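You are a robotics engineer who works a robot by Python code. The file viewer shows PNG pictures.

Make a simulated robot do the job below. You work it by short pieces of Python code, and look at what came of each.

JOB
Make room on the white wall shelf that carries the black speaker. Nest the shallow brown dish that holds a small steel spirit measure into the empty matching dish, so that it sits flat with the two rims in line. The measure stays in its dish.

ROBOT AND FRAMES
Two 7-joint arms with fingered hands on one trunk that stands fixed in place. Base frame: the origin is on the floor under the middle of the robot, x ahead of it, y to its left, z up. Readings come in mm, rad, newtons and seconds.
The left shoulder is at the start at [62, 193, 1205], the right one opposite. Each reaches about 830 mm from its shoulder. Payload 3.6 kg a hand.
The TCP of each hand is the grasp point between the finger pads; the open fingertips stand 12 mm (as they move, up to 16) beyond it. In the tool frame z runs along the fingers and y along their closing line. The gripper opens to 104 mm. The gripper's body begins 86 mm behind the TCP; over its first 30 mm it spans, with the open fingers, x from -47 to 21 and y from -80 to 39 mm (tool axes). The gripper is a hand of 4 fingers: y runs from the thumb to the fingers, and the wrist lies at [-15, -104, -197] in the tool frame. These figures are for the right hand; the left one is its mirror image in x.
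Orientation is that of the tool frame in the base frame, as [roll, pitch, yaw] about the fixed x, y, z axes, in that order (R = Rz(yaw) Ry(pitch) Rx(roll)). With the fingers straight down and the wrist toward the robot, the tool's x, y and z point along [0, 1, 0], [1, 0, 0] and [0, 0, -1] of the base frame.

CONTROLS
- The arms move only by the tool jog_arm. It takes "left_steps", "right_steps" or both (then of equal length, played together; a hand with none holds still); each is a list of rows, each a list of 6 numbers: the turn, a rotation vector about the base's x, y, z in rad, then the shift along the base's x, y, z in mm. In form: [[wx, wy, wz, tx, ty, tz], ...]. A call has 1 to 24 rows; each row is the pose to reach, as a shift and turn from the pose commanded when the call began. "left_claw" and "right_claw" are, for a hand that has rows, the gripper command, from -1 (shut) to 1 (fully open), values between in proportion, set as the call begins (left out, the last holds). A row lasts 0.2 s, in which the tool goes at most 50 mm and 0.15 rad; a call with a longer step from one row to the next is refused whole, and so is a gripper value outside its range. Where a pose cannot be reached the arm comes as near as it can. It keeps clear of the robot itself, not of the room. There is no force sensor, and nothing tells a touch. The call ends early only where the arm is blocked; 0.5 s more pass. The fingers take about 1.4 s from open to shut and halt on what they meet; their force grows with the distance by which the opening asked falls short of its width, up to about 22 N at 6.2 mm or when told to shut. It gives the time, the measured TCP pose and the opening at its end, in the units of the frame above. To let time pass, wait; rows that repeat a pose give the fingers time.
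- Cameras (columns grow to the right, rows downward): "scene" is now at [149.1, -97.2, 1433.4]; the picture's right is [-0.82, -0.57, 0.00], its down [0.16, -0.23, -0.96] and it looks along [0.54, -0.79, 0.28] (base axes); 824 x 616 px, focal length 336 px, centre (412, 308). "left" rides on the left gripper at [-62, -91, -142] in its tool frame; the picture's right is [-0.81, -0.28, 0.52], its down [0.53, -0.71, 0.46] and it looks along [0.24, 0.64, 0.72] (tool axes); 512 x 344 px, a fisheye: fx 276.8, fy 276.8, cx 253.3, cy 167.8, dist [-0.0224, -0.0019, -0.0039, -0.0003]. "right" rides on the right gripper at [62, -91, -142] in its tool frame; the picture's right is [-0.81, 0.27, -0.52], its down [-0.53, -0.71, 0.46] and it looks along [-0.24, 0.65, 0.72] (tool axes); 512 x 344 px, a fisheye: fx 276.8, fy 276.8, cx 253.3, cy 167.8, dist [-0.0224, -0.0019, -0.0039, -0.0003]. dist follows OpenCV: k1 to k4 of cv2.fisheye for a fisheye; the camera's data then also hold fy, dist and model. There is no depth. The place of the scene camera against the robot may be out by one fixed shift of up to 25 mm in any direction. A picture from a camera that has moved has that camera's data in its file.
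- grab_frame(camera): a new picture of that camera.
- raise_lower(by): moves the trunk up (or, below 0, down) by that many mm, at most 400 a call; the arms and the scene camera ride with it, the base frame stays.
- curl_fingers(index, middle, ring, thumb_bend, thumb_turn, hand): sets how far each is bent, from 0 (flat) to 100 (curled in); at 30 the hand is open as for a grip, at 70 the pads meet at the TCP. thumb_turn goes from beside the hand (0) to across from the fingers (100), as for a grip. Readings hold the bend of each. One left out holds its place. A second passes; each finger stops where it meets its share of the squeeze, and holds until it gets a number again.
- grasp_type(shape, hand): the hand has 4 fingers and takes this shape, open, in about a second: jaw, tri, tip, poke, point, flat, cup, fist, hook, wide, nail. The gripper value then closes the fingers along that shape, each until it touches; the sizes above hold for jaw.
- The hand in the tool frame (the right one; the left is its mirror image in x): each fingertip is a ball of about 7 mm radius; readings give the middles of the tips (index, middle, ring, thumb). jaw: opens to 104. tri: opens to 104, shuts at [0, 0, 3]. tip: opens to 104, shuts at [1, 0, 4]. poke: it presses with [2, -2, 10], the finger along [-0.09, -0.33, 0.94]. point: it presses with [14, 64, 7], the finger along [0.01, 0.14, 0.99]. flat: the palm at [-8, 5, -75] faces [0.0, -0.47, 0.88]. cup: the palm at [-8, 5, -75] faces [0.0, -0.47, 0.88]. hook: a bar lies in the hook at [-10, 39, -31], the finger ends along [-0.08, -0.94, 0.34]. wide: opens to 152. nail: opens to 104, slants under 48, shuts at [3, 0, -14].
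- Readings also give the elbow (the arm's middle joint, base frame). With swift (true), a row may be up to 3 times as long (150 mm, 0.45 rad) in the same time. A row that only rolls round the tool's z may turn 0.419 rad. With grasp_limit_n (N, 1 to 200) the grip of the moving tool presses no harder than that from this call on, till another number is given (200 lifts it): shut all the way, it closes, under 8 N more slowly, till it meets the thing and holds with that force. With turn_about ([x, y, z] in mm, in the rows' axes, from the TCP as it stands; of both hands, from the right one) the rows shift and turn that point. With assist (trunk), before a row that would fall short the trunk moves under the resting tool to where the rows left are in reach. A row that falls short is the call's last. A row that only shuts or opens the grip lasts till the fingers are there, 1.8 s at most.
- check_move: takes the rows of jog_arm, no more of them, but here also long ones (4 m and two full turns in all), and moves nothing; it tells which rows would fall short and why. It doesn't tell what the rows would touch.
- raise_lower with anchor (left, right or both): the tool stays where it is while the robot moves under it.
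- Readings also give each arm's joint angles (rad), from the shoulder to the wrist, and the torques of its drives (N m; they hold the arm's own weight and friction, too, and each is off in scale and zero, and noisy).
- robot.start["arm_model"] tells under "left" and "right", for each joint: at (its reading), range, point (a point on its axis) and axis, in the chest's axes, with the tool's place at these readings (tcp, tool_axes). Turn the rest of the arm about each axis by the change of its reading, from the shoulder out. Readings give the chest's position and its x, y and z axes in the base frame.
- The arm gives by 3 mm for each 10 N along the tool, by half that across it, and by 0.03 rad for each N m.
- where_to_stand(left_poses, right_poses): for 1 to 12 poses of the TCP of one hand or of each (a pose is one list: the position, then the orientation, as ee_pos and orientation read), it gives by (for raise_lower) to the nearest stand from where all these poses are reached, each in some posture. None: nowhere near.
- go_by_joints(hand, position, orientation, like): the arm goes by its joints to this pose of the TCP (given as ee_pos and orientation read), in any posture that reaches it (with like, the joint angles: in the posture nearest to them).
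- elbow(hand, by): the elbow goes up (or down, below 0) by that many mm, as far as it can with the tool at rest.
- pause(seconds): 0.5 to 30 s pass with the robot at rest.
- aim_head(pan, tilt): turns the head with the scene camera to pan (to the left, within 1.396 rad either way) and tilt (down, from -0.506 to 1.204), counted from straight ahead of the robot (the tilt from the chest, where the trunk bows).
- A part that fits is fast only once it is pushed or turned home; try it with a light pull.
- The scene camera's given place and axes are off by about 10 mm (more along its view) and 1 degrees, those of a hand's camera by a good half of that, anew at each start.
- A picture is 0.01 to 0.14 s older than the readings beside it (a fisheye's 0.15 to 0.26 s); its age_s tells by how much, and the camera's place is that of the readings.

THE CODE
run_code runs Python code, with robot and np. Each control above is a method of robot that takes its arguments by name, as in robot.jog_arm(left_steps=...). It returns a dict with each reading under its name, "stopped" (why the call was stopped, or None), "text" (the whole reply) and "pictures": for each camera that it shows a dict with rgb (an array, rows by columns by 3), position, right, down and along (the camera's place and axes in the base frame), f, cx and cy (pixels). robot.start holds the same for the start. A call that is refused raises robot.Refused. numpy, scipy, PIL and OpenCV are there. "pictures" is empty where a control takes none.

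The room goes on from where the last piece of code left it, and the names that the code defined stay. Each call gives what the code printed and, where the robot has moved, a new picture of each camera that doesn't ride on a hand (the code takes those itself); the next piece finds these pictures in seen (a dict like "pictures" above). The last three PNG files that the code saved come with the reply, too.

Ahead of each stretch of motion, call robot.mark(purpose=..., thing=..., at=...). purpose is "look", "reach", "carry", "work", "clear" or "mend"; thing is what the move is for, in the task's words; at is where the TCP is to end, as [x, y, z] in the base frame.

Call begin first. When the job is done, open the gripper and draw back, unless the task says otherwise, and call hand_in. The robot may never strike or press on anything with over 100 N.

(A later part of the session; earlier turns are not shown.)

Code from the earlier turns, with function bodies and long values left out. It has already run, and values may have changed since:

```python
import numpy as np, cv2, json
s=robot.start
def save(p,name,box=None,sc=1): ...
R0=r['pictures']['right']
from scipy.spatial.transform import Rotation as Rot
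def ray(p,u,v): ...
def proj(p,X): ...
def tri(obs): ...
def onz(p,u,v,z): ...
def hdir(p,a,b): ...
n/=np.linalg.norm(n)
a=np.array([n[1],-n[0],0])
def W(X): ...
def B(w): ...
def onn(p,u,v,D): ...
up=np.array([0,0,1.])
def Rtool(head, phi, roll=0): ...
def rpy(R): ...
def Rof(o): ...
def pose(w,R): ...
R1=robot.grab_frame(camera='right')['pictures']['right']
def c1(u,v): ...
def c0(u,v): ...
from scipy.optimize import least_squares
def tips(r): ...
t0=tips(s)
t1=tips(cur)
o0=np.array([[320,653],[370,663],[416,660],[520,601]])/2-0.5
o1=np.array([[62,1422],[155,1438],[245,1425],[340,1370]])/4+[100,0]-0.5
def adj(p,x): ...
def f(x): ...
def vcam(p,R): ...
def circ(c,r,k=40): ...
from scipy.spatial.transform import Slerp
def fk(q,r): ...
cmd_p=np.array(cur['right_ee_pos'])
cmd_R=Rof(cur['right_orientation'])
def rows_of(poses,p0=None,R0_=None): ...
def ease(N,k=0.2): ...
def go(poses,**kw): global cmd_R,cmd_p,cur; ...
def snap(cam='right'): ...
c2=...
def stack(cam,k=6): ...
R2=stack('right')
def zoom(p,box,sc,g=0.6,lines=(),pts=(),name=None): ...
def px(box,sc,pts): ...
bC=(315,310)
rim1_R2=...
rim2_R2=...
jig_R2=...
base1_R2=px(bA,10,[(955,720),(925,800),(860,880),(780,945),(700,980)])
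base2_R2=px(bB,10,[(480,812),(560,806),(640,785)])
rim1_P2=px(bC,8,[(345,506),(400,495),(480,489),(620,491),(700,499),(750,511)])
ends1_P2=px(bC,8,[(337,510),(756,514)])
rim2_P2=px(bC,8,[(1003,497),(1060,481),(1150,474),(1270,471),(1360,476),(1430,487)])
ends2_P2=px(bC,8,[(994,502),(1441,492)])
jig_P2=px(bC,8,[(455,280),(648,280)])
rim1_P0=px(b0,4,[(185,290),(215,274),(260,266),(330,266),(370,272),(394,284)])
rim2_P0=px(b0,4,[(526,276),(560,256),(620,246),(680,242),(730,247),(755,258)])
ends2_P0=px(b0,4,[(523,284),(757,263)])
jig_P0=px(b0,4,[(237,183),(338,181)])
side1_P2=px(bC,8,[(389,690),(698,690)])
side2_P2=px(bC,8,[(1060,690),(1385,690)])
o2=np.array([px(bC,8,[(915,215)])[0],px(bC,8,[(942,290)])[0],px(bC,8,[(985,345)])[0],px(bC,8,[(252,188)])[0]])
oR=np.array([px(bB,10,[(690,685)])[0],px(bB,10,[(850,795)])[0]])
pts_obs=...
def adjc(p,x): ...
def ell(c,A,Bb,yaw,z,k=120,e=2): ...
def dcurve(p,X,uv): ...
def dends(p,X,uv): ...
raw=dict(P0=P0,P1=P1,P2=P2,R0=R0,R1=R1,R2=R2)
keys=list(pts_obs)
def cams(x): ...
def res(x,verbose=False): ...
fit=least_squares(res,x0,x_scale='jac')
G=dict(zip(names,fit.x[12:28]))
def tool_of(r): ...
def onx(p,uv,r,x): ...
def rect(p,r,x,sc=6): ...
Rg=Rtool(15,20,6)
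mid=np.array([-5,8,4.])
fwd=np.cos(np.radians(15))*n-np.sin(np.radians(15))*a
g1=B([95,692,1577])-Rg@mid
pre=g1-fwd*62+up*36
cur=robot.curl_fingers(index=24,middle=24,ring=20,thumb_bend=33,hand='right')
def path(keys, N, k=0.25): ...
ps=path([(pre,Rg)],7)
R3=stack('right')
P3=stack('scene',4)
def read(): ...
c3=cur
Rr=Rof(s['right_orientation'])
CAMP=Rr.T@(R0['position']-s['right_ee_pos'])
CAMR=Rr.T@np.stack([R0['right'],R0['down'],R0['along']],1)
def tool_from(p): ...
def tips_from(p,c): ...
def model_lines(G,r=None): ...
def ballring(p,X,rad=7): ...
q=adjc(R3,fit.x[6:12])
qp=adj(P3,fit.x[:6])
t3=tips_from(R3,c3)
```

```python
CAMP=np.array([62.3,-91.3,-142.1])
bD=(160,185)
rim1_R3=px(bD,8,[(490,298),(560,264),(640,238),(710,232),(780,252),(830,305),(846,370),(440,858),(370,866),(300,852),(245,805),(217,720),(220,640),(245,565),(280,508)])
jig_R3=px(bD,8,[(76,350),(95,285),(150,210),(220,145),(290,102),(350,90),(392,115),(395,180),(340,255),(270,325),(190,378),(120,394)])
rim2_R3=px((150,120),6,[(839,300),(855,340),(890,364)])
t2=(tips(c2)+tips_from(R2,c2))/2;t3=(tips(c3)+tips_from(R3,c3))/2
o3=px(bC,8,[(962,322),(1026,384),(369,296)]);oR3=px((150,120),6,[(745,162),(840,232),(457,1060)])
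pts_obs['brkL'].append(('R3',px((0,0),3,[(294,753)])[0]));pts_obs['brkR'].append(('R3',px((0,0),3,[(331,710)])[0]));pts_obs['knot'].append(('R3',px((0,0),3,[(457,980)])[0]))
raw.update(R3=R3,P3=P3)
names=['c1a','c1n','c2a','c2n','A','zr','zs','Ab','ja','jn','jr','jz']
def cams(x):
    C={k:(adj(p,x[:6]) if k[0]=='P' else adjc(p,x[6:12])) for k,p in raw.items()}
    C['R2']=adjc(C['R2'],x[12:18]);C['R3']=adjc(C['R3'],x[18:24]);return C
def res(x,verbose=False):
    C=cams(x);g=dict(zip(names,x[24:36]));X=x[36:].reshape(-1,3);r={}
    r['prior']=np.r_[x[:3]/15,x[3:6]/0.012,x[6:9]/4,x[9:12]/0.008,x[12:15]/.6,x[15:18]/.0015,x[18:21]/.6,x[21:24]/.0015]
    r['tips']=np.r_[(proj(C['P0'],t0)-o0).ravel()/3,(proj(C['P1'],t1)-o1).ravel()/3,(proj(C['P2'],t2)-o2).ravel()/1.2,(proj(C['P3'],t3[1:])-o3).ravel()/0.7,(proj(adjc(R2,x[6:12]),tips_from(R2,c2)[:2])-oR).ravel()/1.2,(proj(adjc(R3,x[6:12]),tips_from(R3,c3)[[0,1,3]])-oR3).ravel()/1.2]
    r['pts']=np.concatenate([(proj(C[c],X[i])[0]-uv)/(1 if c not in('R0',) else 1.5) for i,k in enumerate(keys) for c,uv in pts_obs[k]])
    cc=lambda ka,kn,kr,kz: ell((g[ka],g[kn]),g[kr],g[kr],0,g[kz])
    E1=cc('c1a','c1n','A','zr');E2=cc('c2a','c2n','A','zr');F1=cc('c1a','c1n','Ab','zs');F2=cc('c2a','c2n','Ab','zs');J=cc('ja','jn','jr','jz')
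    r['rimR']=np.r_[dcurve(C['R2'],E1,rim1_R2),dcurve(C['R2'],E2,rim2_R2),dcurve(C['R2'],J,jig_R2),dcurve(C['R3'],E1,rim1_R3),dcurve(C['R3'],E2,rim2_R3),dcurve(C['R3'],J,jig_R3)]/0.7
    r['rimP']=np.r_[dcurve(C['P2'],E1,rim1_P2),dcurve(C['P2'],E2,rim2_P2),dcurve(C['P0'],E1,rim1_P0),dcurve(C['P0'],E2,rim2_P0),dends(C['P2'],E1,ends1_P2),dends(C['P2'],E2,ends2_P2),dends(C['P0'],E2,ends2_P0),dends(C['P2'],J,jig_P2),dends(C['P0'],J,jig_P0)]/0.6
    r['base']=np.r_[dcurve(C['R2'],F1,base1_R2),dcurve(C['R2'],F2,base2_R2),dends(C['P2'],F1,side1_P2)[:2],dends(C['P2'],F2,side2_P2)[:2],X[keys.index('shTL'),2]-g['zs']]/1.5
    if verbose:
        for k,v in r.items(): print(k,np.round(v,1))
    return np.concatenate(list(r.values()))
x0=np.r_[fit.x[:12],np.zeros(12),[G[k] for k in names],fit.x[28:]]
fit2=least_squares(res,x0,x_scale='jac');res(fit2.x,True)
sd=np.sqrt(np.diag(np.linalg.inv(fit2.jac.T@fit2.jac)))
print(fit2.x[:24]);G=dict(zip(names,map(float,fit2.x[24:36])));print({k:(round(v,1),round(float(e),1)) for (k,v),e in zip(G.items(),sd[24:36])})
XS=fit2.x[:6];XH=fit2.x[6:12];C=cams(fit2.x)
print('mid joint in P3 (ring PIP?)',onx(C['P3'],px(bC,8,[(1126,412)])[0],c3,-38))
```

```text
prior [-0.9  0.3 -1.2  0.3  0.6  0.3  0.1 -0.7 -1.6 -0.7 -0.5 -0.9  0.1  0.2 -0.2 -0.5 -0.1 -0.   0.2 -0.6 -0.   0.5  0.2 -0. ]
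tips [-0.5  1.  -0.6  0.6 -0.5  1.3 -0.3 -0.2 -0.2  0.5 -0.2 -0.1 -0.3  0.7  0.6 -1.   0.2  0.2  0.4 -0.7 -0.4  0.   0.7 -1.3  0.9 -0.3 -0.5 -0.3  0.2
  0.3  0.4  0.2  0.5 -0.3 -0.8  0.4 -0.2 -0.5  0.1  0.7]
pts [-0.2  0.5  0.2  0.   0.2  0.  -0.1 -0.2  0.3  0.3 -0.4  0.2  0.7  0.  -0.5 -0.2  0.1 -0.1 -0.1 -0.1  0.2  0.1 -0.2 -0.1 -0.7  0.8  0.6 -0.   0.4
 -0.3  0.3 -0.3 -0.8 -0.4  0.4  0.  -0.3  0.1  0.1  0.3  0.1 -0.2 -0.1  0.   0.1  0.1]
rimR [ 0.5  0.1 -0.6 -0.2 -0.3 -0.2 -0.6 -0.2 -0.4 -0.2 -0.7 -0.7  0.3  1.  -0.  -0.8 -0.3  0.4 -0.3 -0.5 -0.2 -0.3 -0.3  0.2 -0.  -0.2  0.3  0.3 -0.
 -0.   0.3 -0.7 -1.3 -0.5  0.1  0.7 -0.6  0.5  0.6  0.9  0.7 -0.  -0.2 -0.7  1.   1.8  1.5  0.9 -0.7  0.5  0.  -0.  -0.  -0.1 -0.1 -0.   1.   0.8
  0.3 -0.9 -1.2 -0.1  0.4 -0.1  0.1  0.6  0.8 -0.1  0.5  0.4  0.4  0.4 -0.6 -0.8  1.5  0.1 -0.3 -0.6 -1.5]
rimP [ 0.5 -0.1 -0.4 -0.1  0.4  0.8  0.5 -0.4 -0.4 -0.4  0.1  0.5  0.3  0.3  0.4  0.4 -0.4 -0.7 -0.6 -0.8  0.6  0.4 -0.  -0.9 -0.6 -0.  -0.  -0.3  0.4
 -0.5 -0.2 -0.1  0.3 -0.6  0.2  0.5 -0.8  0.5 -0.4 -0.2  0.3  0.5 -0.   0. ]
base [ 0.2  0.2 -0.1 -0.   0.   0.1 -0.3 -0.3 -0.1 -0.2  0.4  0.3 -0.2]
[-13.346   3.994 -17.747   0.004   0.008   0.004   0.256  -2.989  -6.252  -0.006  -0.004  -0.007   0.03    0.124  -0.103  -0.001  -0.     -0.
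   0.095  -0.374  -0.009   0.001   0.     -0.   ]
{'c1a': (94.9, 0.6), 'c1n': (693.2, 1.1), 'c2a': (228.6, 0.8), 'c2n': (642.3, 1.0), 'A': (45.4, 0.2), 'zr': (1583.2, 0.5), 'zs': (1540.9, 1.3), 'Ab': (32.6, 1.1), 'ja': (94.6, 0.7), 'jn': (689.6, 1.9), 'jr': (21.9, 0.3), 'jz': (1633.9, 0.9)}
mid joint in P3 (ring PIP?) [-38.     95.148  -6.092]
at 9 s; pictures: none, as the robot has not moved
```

```python
# take up the true commanded pose (the first one was read before the arm had settled)
o,Rm=tool_from(R3);cmd_p=(o+np.array(c3['right_ee_pos']))/2;cmd_R=Rot.from_matrix([Rm,Rof(c3['right_orientation'])]).mean().as_matrix()
mid=np.array([-4.65,8.1,5.4]);side=np.cross(fwd,up)
g1=B([G['c1a'],G['c1n'],G['zr']-6.5])+fwd*1.5-Rg@mid
ps=path([(g1-fwd*20+up*27-side*3,Rg),(g1,Rg)],9)
ringpts=np.array([[-28.9,74.2,-5.5],[-32,73,-22],[-34,62,-44],[-36,45,-58],[-37,28,-72],[-37,-10,-100],[-10.7,70,1],[-12,72,-16],[-13,62,-38],[1,-56,3.6],[0,-51,-18],[2,-38,-48],[7.6,66.6,-1],[8,60,-18],[9,49,-40]])
def clear(p,R,c,pts=ringpts,rad=9):
    w=W(p+pts@R.T);r=np.hypot(w[:,0]-c[0],w[:,1]-c[1]);dz=w[:,2]-G['zr']
    d=np.where(dz>0,np.hypot(np.maximum(r-45.4,0),dz),np.minimum(np.hypot(r-45.4,dz)+1e3*0,(r-45.4-0.3*dz)*0.96));return (d-rad).round(0)
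for p,R in ps: print(W(p),clear(p,R,(G['c2a'],G['c2n'])).min(),clear(p,R,(G['c1a'],G['c1n'])).min(),(W(p+ringpts@R.T)[:,2].min()-9-G['zs']).round())
r=robot.check_move(right_steps=rows_of(ps));print(r['text'])
if 'every row' in r['text']:
    go(ps);c4=cur
    R4=stack('right');P4=stack('scene',4)
    q=adjc(R4,XH);qp=adj(P4,XS);t4=tips_from(R4,c4);print(W(t4),W(tips(c4)))
    zoom(q,(170,110,350,330),6,lines=model_lines(G)+[(ballring(q,t),(255,255,0)) for t in t4],name='b.png')
    zoom(qp,(315,310,515,420),8,0.8,lines=model_lines(G)+[(ballring(qp,t),(255,255,0)) for t in t4],name='c.png')
```

```text
[ 104.7    629.809 1621.345] 12.0 43.0 54.0
[ 100.357  638.981 1620.271] 11.0 39.0 53.0
[  95.823  649.436 1617.708] 11.0 33.0 51.0
[  92.231  658.955 1614.128] 10.0 28.0 47.0
[  89.664  667.45  1609.907] 10.0 21.0 43.0
[  88.018  675.03  1604.138] 10.0 16.0 37.0
[  87.05   681.946 1595.146] 12.0 9.0 28.0
[  86.879  686.98  1586.305] 14.0 7.0 19.0
[  87.014  689.062 1582.049] 16.0 8.0 15.0
every row is in reach
right fingertips at the last pose, as now bent (base frame): [[398.0, -602.0, 1596.0], [393.0, -605.0, 1578.0], [379.0, -603.0, 1564.0], [460.0, -498.0, 1576.0]]
t 11.4 tcp [  87.034  688.124 1582.4  ] err [ 0.02  -0.938  0.351] [ 0.001 -0.003 -0.005] w 108.0 bend [24.0, 24.0, 20.0, 33.0, 97.0] elbow [ 260.177  333.62  1525.3  ] q [-0.007, 2.293, 0.504, 1.538, 0.949, -1.588, 2.566] chest [-18.0, -0.5, 1315.4]
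[[ 150.777  705.992 1596.021]
 [ 157.03   703.437 1578.484]
 [ 165.495  692.747 1564.125]
 [  32.884  677.396 1575.94 ]] [[ 149.985  706.242 1596.664]
 [ 156.25   703.694 1579.131]
 [ 164.73   693.01  1564.775]
 [  32.118  677.601 1576.5  ]]
at 11 s; pictures: scene, b.png, c.png
```

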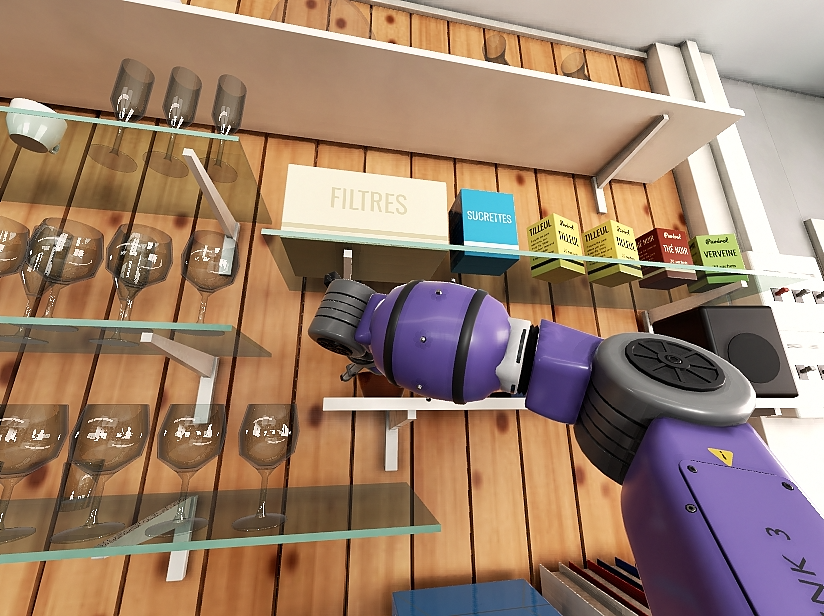

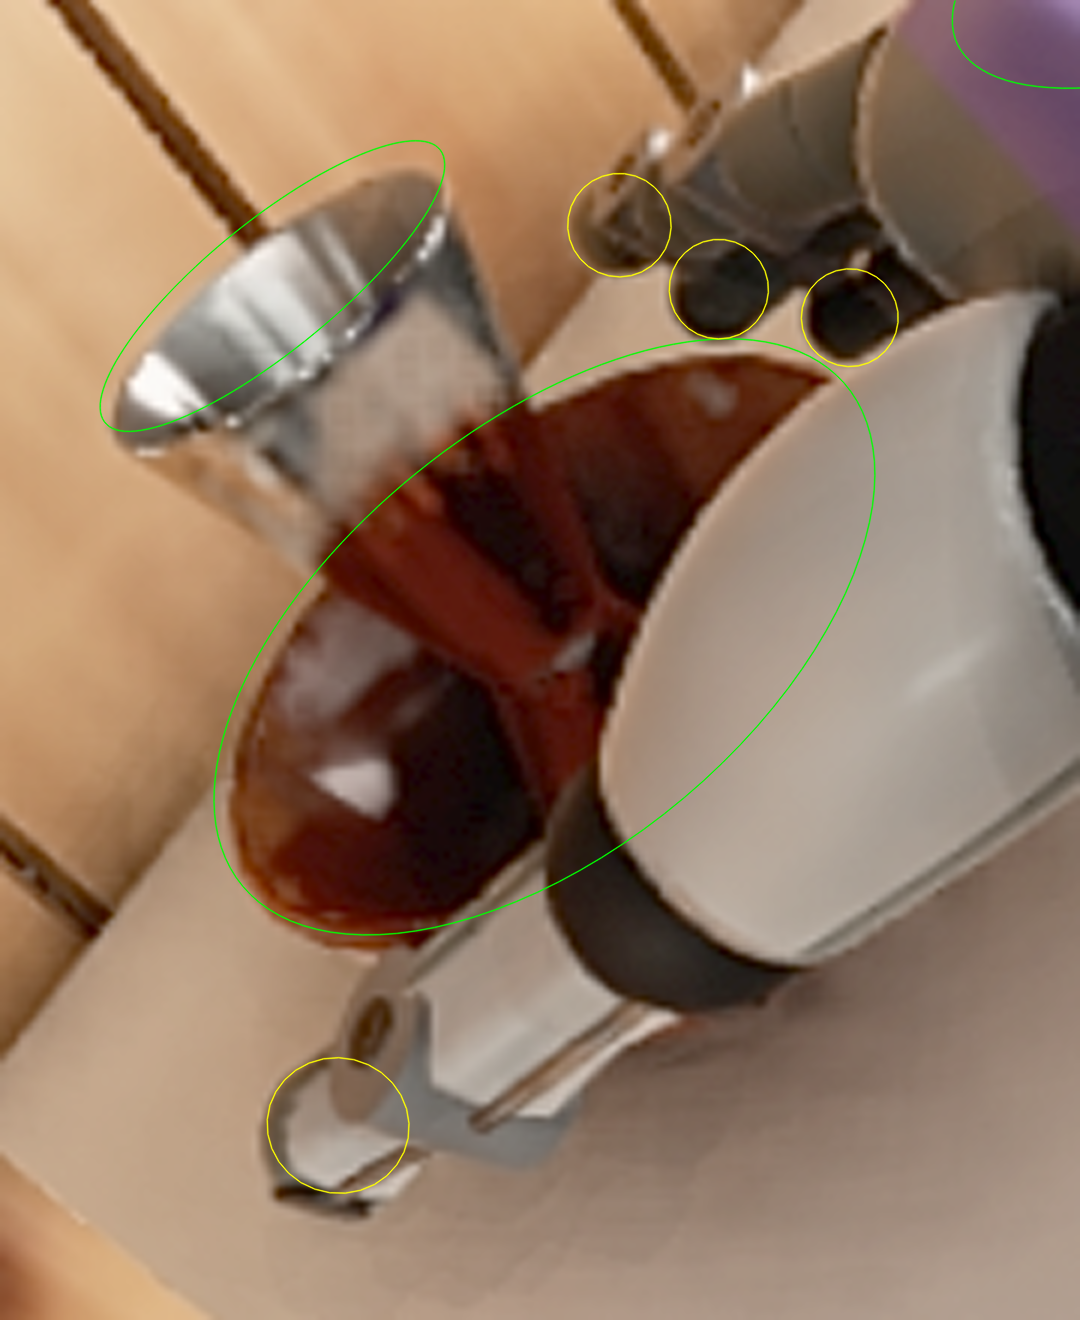

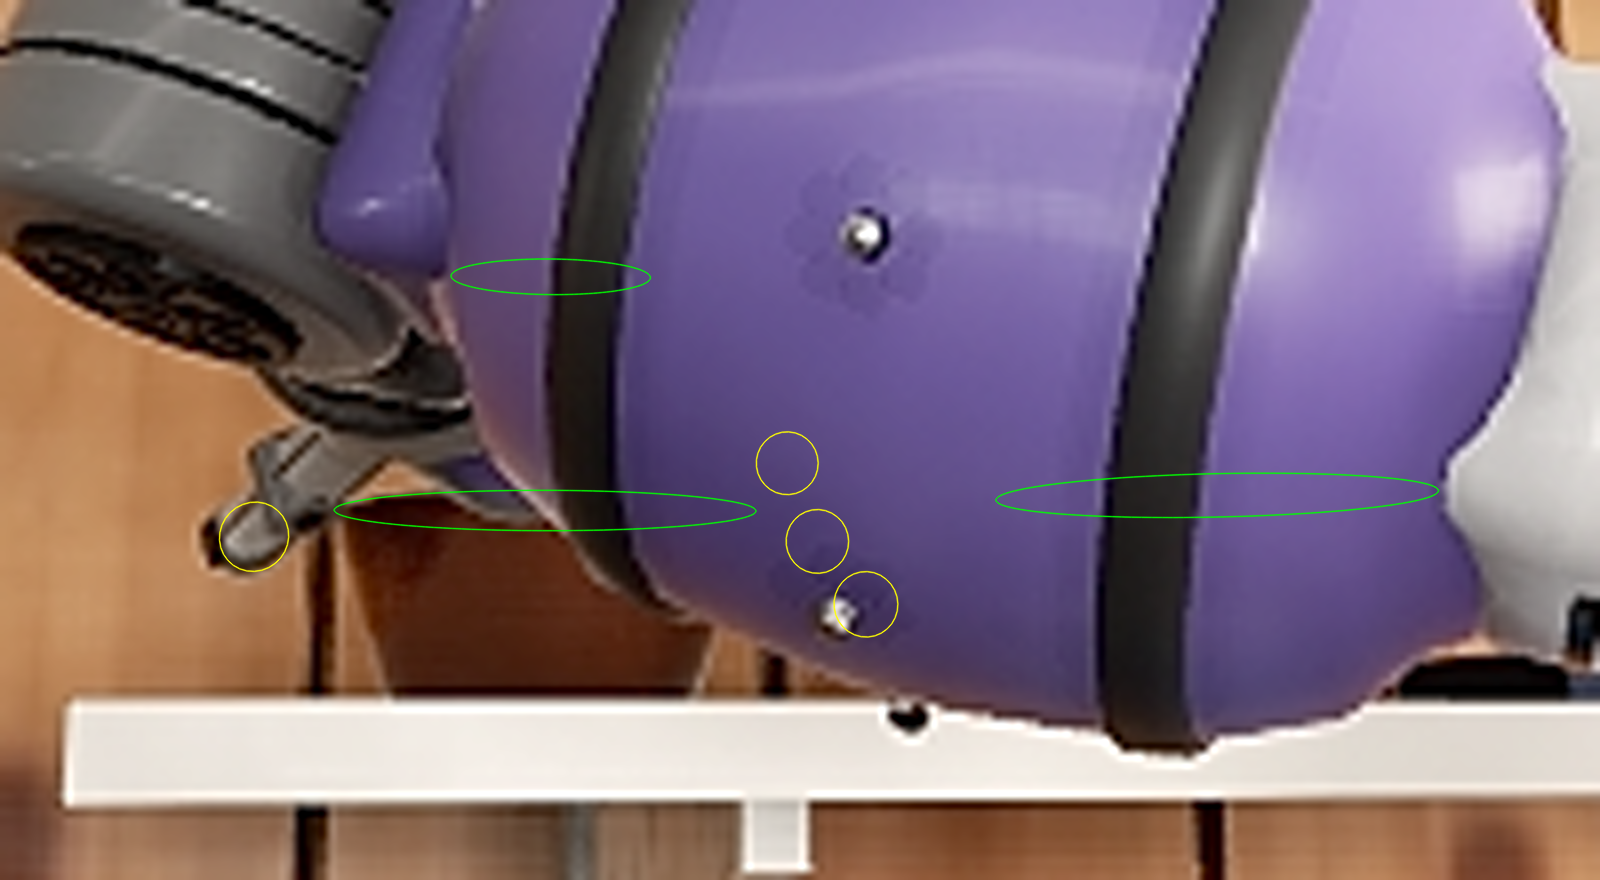

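```python
R4=stack('right');P4=stack('scene',4)
bE=(170,110)
zoom(R4,(170,110,350,330),6,name='a.png')
rim1_R4=px(bE,6,[(535,405),(600,376),(670,357),(740,352),(800,362),(826,378),(420,944),(370,949),(310,936),(260,900),(233,840),(230,770),(247,705),(280,645),(325,590)])
jig_R4=px(bE,6,[(111,425),(122,380),(165,320),(225,263),(290,213),(350,180),(405,166),(442,185),(446,230),(395,300),(310,375),(230,425),(150,454)])
oR4=px(bE,6,[(720,292),(850,318),(335,1130)])
o4=px(bC,8,[(247,537)])
raw.update(R4=R4,P4=P4);t4=(tips(c4)+tips_from(R4,c4))/2
def res4(x,verbose=False):
    xx=x[:-6];g=dict(zip(names,x[24:36]));qr=adjc(R4,x[6:12]);q=adjc(qr,x[-6:])
    E1=ell((g['c1a'],g['c1n']),g['A'],g['A'],0,g['zr']);J=ell((g['ja'],g['jn']),g['jr'],g['jr'],0,g['jz'])
    r=np.r_[x[-6:-3]/.6,x[-3:]/.0015,dcurve(q,E1,rim1_R4)/.7,dcurve(q,J,jig_R4)/.7,(proj(qr,tips_from(R4,c4)[1:])-oR4).ravel()/1.2,(proj(adj(P4,x[:6]),t4[3:])-o4).ravel()/.7]
    if verbose: print(np.round(r,1))
    return np.r_[res(xx,verbose),r]
fit3=least_squares(res4,np.r_[fit2.x,np.zeros(6)],x_scale='jac');res4(fit3.x,True)
sd=np.sqrt(np.diag(np.linalg.inv(fit3.jac.T@fit3.jac)))
print(fit3.x[:24],fit3.x[-6:]);G=dict(zip(names,map(float,fit3.x[24:36])));print({k:(round(v,1),round(float(e),1)) for (k,v),e in zip(G.items(),sd[24:36])})
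XS=fit3.x[:6];XH=fit3.x[6:12]
qr=adjc(R4,XH);q=adjc(qr,fit3.x[-6:]);o,Rm=tool_from(R4)
# dish rim centre in the tool frame, as this picture has it
def in_tool(X,q,p):
    Cq=np.stack([q['right'],q['down'],q['along']],1);qr=adjc(p,XH);Cr=np.stack([qr['right'],qr['down'],qr['along']],1);o,Rm=tool_from(p)
    return Rm.T@(qr['position']+Cr@Cq.T@(X-q['position'])-o)
ct=in_tool(B([G['c1a'],G['c1n'],G['zr']]),q,R4);print('rim centre in tool',ct,'from grip mid: side,fwd,up',[(Rm@(ct-mid))@v for v in (side,fwd,up)])
zoom(q,(170,110,350,330),6,lines=model_lines(G)+[(ballring(q,t),(255,255,0)) for t in t4],name='b.png')
```

```text
[-0.8 -1.4 -0.4  0.2 -0.2  0.3  0.9  0.7  0.3 -0.1  0.1 -0.6 -0.4  0.4  0.2 -0.4 -1.  -0.3  0.3 -0.1 -1.3 -0.4  0.6  0.7  0.5  0.7  0.6 -0.3 -2.1
  1.4  1.3  0.8  0.2  0.1 -0.3 -0.2 -0.2  0.1  0.6 -0.3  0.8 -0.5]
prior [-0.9  0.3 -1.2  0.3  0.7  0.3 -0.1 -1.1 -1.6 -1.5 -0.1 -1.2  0.3  0.4 -0.2 -0.3  0.  -0.2  0.6 -0.1  0.2  0.4  0.5 -0.2]
tips [-0.6  1.  -0.7  0.6 -0.5  1.3 -0.2 -0.2 -0.3  0.5 -0.3 -0.1 -0.4  0.7  0.6 -0.9  0.2  0.1  0.4 -0.7 -0.4 -0.1  0.7 -1.3  0.9 -0.5 -0.5 -0.5  0.2
  0.1  0.4  0.5  0.4 -0.  -0.9  0.6 -0.3 -0.2  0.3  1.1]
pts [-0.1  0.5  0.1  0.1  0.1 -0.1 -0.  -0.3  0.4  0.3 -0.5  0.3  0.7 -0.  -0.5 -0.3  0.1 -0.1 -0.1 -0.1  0.2  0.1 -0.2 -0.1 -0.6  0.7  0.3 -0.1  0.4
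 -0.4  0.1 -0.1 -0.7 -0.2  0.3 -0.2 -0.3  0.2 -0.1  0.4  0.2 -0.4  0.  -0.  -0.  -0. ]
rimR [ 0.3 -0.  -0.6 -0.2 -0.2 -0.2 -0.7 -0.4 -0.6 -0.4 -1.  -0.8  0.4  1.2  0.4 -0.5 -0.1  0.4 -0.2 -0.6 -0.3 -0.5 -0.5 -0.  -0.1 -0.2  0.5  0.5  0.1
 -0.1  0.2 -0.9 -1.5 -0.6  0.   0.8 -0.4  0.3  0.3  0.7  0.5 -0.  -0.  -0.4  1.1  1.8  1.4  0.7 -0.9  0.3 -0.1 -0.1  0.   0.1  0.1 -0.   1.   0.9
  0.6 -0.4 -0.9 -0.   0.3 -0.2  0.2  0.7  0.9 -0.2  0.5  0.3  0.4  0.5 -0.2 -0.4  1.5 -0.2 -0.6 -0.9 -1.7]
rimP [ 0.4 -0.2 -0.5 -0.2  0.3  0.8  0.5 -0.5 -0.5 -0.5 -0.   0.3  0.3  0.4  0.6  0.5 -0.3 -0.6 -0.7 -0.8  0.7  0.5  0.1 -0.9 -0.6 -0.3 -0.  -0.3  0.4
 -0.8 -0.1 -0.1  0.4 -0.7  0.2  0.5 -0.8  0.7  0.2  0.3  0.2  0.6  0.6  0.7]
base [ 0.2  0.2 -0.1 -0.   0.1  0.2 -0.3 -0.3 -0.2 -0.2  0.3  0.3 -0.1]
[-12.88    4.037 -17.411   0.003   0.009   0.004  -0.456  -4.517  -6.468  -0.012  -0.001  -0.009   0.166   0.219  -0.091  -0.001   0.     -0.
   0.353  -0.035   0.118   0.001   0.001  -0.   ] [-0.496 -0.845 -0.245  0.    -0.     0.   ]
{'c1a': (94.8, 0.5), 'c1n': (692.3, 0.9), 'c2a': (228.2, 0.7), 'c2n': (641.6, 0.9), 'A': (45.1, 0.2), 'zr': (1582.9, 0.4), 'zs': (1540.7, 1.3), 'Ab': (32.6, 1.1), 'ja': (95.0, 0.6), 'jn': (691.5, 1.3), 'jr': (22.0, 0.2), 'jz': (1632.5, 0.7)}
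rim centre in tool [0.106 7.619 2.568] from grip mid: side,fwd,up [np.float64(-1.0341989817472), np.float64(-1.041842109501719), np.float64(5.35863411358944)]
at 11 s; pictures: a.png, b.png
```

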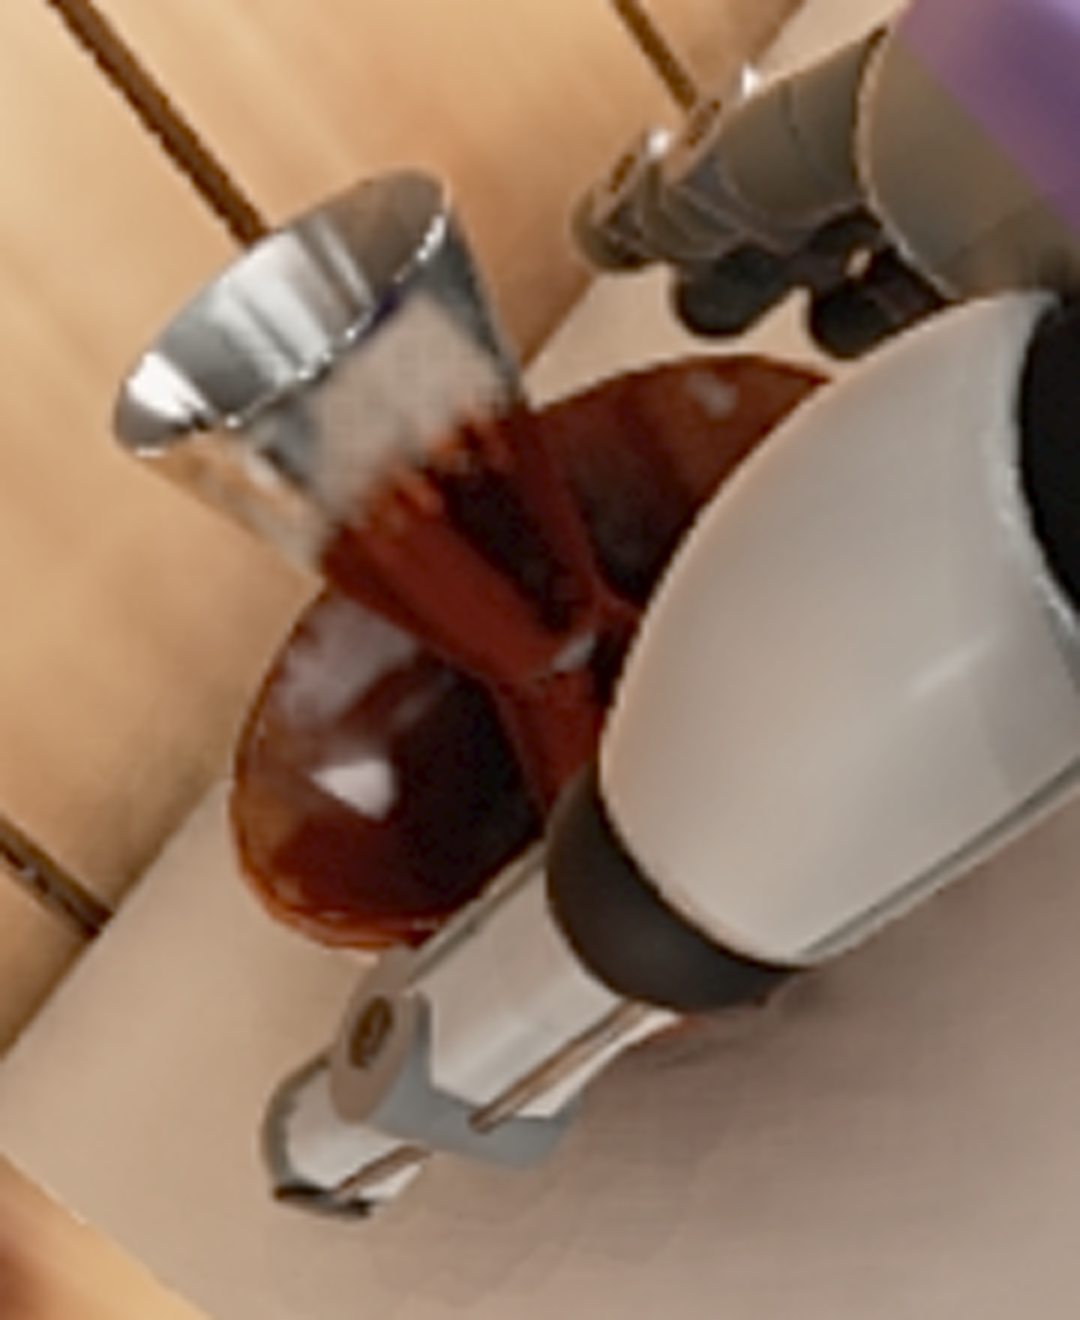

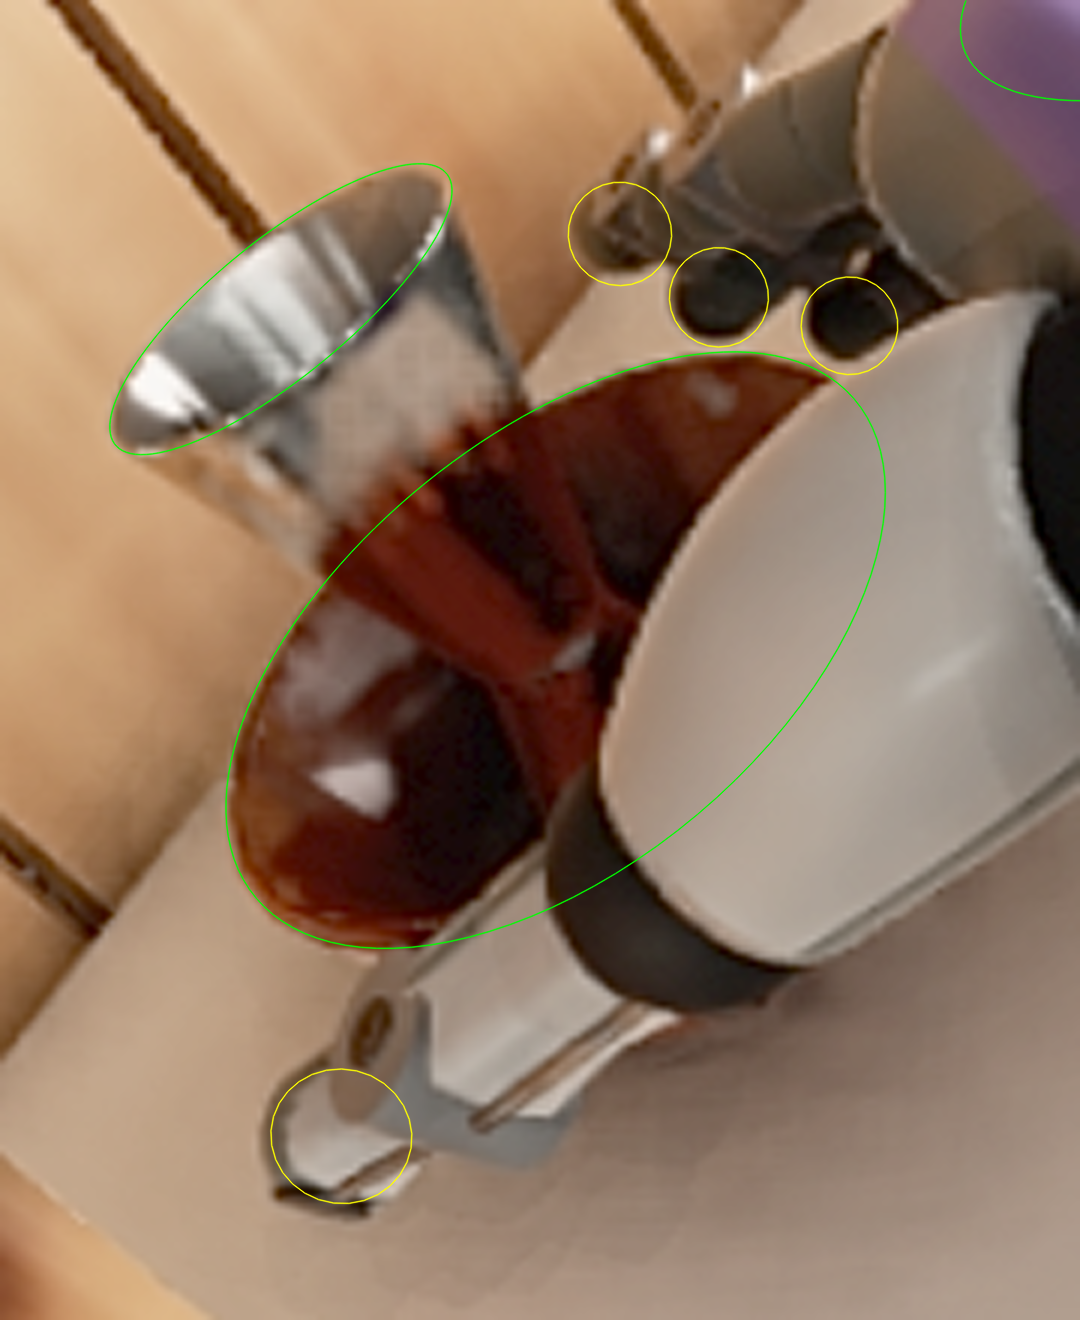

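```python
cur=robot.curl_fingers(middle=36,thumb_bend=52,hand='right');c5=cur
print(cur['right_bend'],cur['right_fingertips'],cur['right_gripper_width'],W(cur['right_ee_pos']),cur['stopped'])
R5=stack('right');P5=stack('scene',4)
q5=adjc(adjc(R5,XH),fit3.x[-6:]);t5=tips_from(R5,c5);print(W(t5))
zoom(q5,(170,110,350,330),6,lines=model_lines(G)+[(ballring(q5,t),(255,255,0)) for t in t5],name='b.png')
zoom(adj(P5,XS),(315,330,435,420),10,0.8,lines=model_lines(G)[:1],name='c.png')
```

```text
[24.0, 36.0, 20.0, 40.0, 97.0] [[7.6, 66.6, -1.1], [-11.1, 52.3, 3.2], [-28.9, 74.2, -5.5], [3.5, -42.8, 3.6]] 95.0 [  87.247  688.193 1582.2  ] None
[[ 151.013  706.044 1595.784]
 [ 139.687  700.671 1575.399]
 [ 165.711  692.767 1563.892]
 [  45.482  681.519 1579.384]]
at 13 s; pictures: scene, b.png, c.png
```

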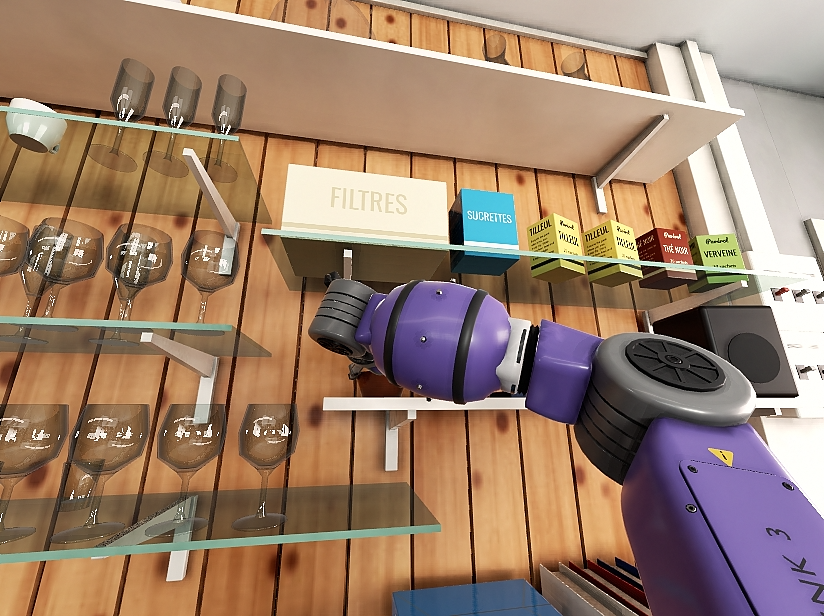

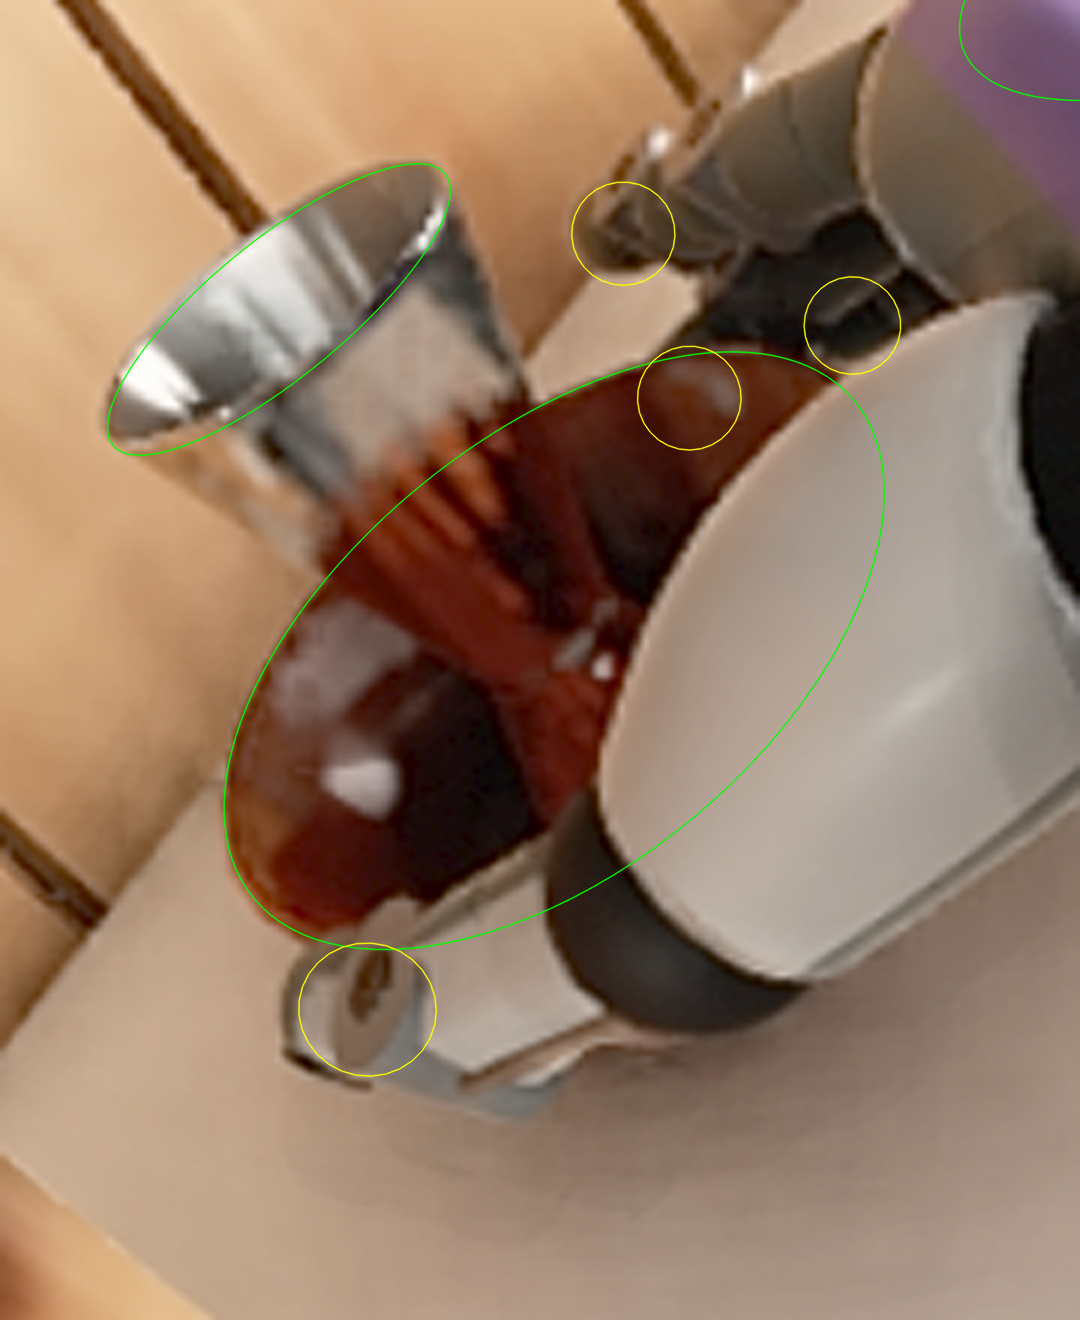

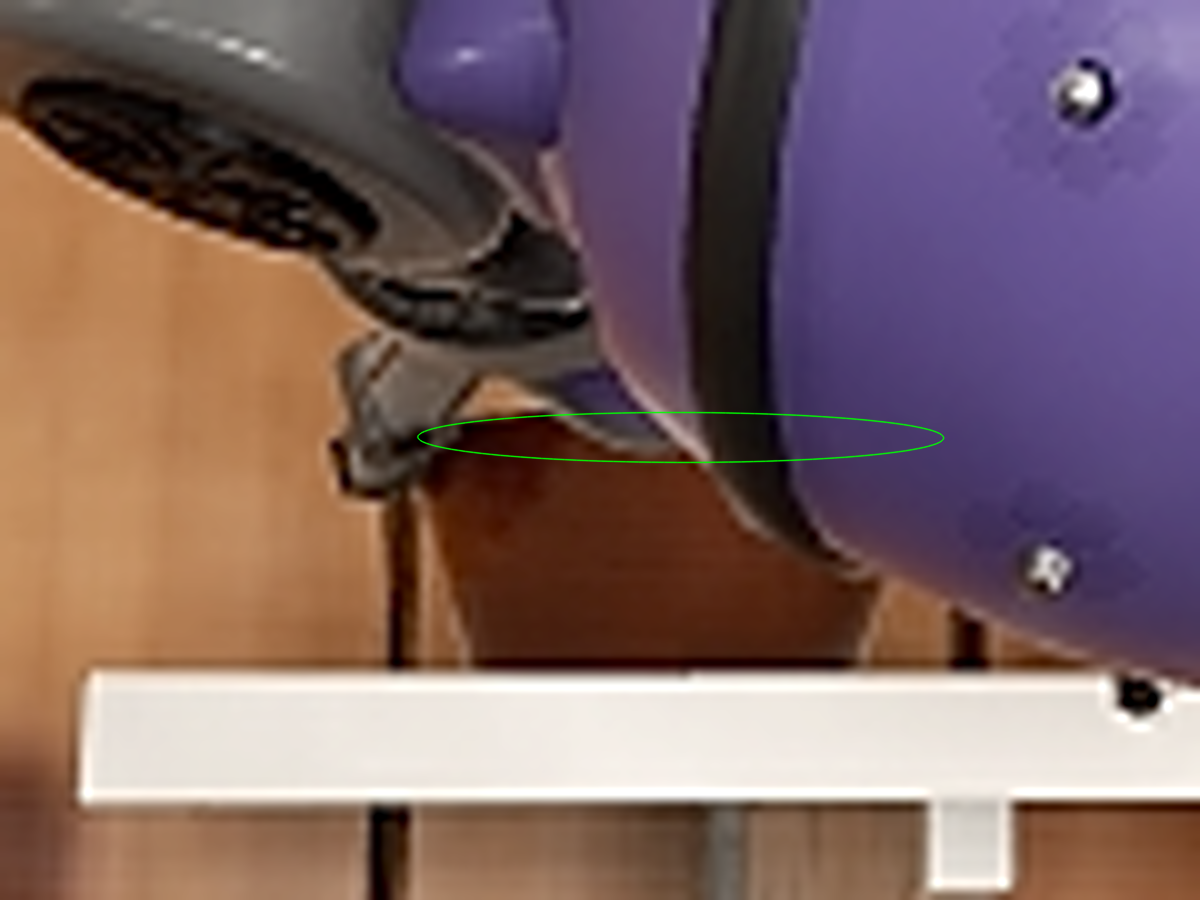

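```python
cur=robot.curl_fingers(middle=45,thumb_bend=52,hand='right');c5=cur
print(cur['right_bend'],cur['right_fingertips'],cur['right_gripper_width'],W(cur['right_ee_pos']),cur['stopped'],cur['right_joint torques'])
R5b=stack('right')
q5=adjc(adjc(R5b,XH),fit3.x[-6:]);t5=tips_from(R5b,c5);print(W(t5))
zoom(q5,(170,110,350,330),6,lines=model_lines(G)+[(ballring(q5,t),(255,255,0)) for t in t5],name='b.png')
```

```text
[24.0, 36.0, 20.0, 55.0, 96.0] [[7.6, 66.6, -1.1], [-10.6, 51.4, 4.2], [-28.9, 74.2, -5.5], [4.9, -41.4, 3.0]] 93.8 [  87.389  688.333 1582.   ] None [8.23, 10.21, 5.8, -3.08, -1.3, 0.25, 0.09]
[[ 151.13   706.209 1595.589]
 [ 138.634  701.691 1575.246]
 [ 165.812  692.945 1563.685]
 [  46.812  681.929 1580.88 ]]
at 14 s; pictures: scene, b.png
```

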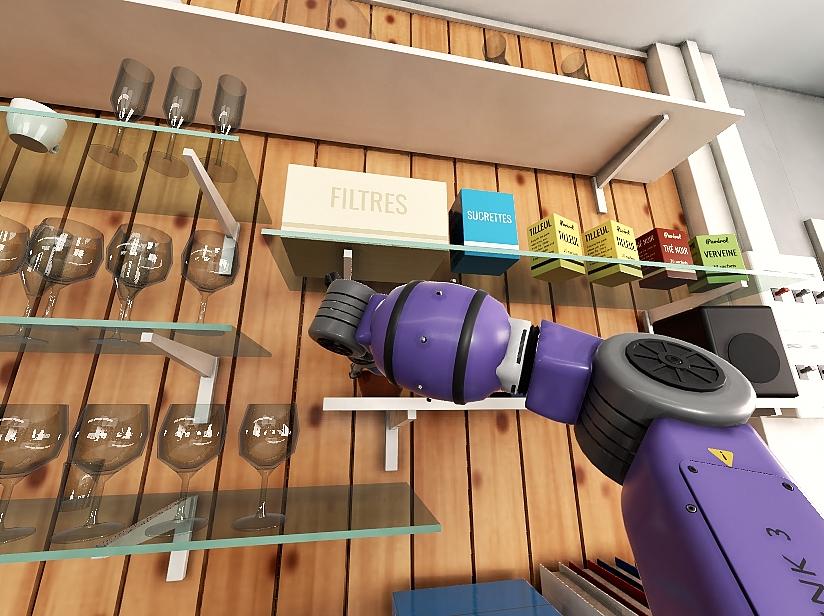

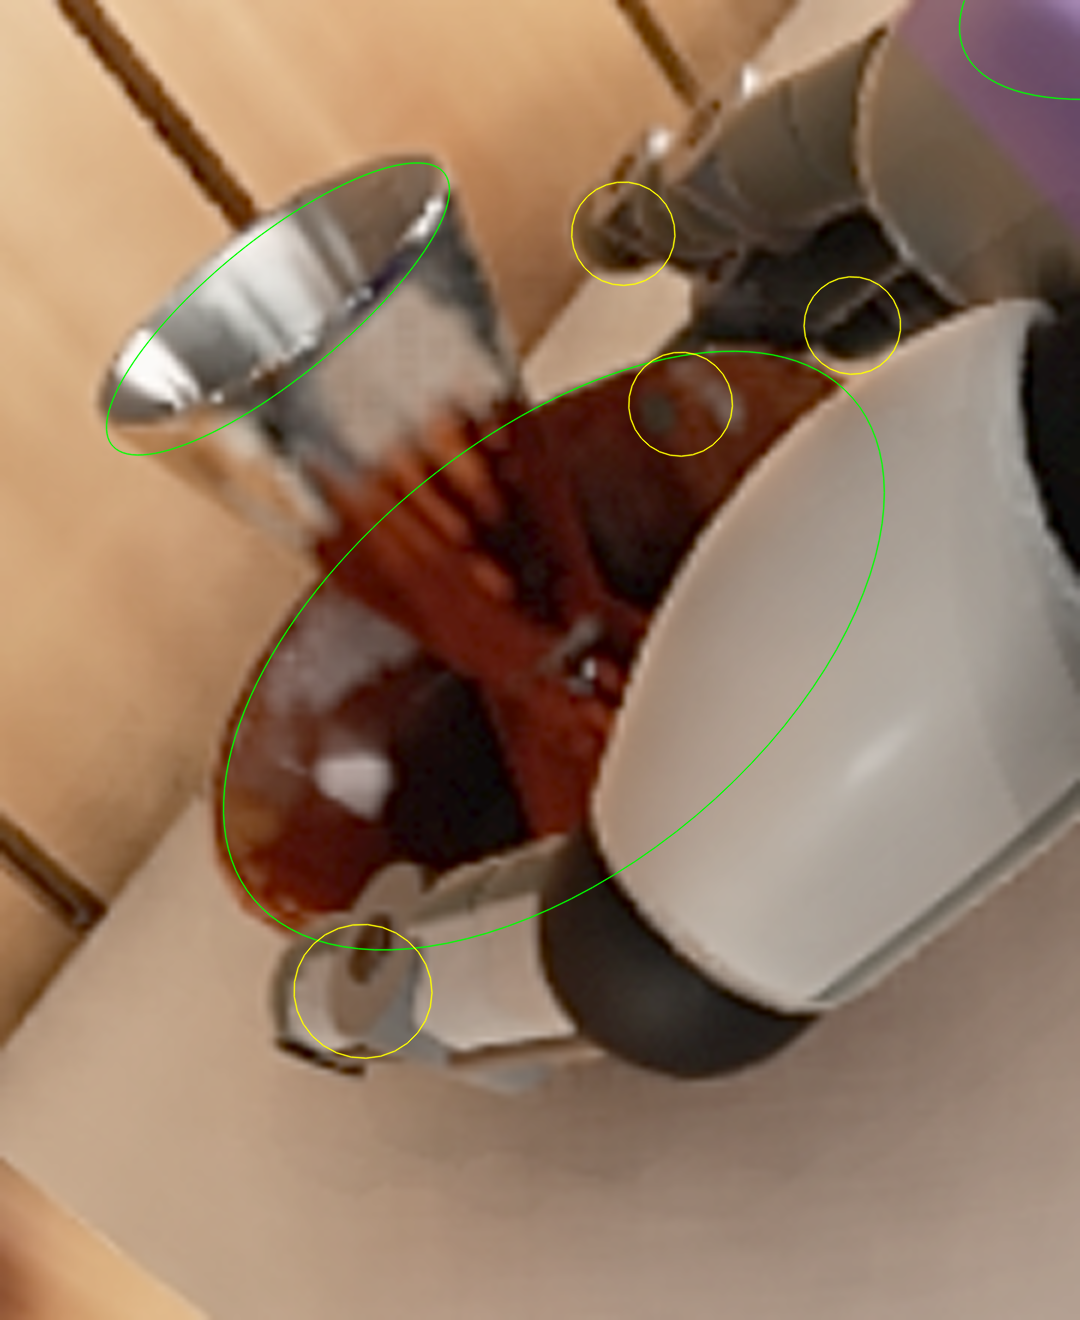

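```python
from scipy.ndimage import map_coordinates,gaussian_filter
def dish_R(tilt): return Rot.from_rotvec(np.radians(tilt[0])*a+np.radians(tilt[1])*n).as_matrix()
def ring3(c,tilt,r,ang,dz=0,off=(0,0)):
    t=np.radians(ang);L=(r*np.cos(t)+off[0])[:,None]*a+(r*np.sin(t)+off[1])[:,None]*n+dz*up
    return B(c)+L@dish_R(tilt).T
def edges(q,X,Xn,ch,span=4):
    uv=proj(q,X);nv=proj(q,Xn)-uv;tv=np.gradient(uv,axis=0);nn=np.stack([tv[:,1],-tv[:,0]],1);nn/=np.linalg.norm(nn,axis=1)[:,None];nn*=np.sign((nn*nv).sum(1))[:,None]
    ts=np.arange(-span,span+.01,.1);out=[]
    for u,v in zip(uv,nn):
        P=u+ts[:,None]*v;g=np.gradient(map_coordinates(ch,[P[:,1],P[:,0]],order=3,mode='nearest'));out.append(P[np.argmax(g)])
    return np.array(out)
JOFF=(G['ja']-G['c1a'],G['jn']-G['c1n']);JZ=G['jz']-G['zr']
full=np.linspace(0,360,181)
def fit_dish(q,x0,rimr=((5,62),(118,195)),jigr=((-25,165),),name=None,extra=(),box=(170,110,350,330),sc=6):
    im=(q['rgb']/255.)**0.6;chG=gaussian_filter(im[...,1],.5);chS=gaussian_filter((im[...,0]-im[...,2]),.6);x=np.array(x0,float)
    for span in (5,3,2):
        E=[edges(q,ring3(x[:3],x[3:],G['A'],np.arange(u,v,3.)),ring3(x[:3],x[3:],G['A']+2,np.arange(u,v,3.)),chG,span) for u,v in rimr];E=np.vstack(E)
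        J=[edges(q,ring3(x[:3],x[3:],G['jr'],np.arange(u,v,6.),JZ,JOFF),ring3(x[:3],x[3:],G['jr']+2,np.arange(u,v,6.),JZ,JOFF),chS,span) for u,v in jigr];J=np.vstack(J)
        f=lambda x:np.r_[dcurve(q,ring3(x[:3],x[3:],G['A'],full),E),dcurve(q,ring3(x[:3],x[3:],G['jr'],full,JZ,JOFF),J)]
        so=least_squares(f,x,loss='soft_l1',f_scale=.3);x=so.x
    if name: zoom(q,box,sc,lines=[ring3(x[:3],x[3:],G['A'],full),ring3(x[:3],x[3:],G['jr'],full,JZ,JOFF)]+list(extra),pts=np.vstack([E,J]),name=name)
    return x,float(np.std(f(x)))
q4=adjc(adjc(R4,XH),fit3.x[-6:])
d4,e=fit_dish(q4,[G['c1a'],G['c1n'],G['zr'],0,0],name='a.png');print('before grip',d4,e)
d5,e=fit_dish(q5,d4,name='b.png');print('gripped',d5,e,d5-d4)
robot.mark(purpose='carry',thing='brown dish with the spirit measure',at=[float(v) for v in g1+B([G['c2a']-G['c1a'],G['c2n']-G['c1n'],10])])
go(path([(cmd_p+up*12,Rg)],4));c6=cur;print(cur['right_fingertips'])
R6=stack('right');q6=adjc(adjc(R6,XH),fit3.x[-6:])
d6,e=fit_dish(q6,d5+[0,0,12,0,0],name='c.png');print('lifted',d6,e,d6-d4,W(R6['position']-R5b['position']))
```

```text
before grip [  95.084  693.106 1581.718    1.06    -0.509] 0.9009731415584658
gripped [  93.363  690.959 1584.28     2.038   -0.798] 0.9971484335451632 [-1.721 -2.147  2.562  0.978 -0.289]
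t 15.0 tcp [  86.827  688.762 1594.1  ] err [-0.188 -0.3    0.051] [ 0.001 -0.003 -0.005] w 93.7 bend [24.0, 36.0, 20.0, 55.0, 96.0] elbow [ 253.507  330.414 1530.6  ] q [-0.014, 2.314, 0.518, 1.496, 0.967, -1.581, 2.536] chest [-17.9, -0.6, 1315.4]
[[7.6, 66.6, -1.1], [-10.6, 51.4, 4.2], [-28.9, 74.2, -5.5], [4.9, -41.4, 3.0]]
lifted [  93.907  695.715 1594.001   -0.229    1.389] 0.926079985220458 [-1.178  2.609 12.283 -1.289  1.898] [-1.983 -0.41  11.4  ]
at 15 s; pictures: scene, a.png, b.png, c.png
```

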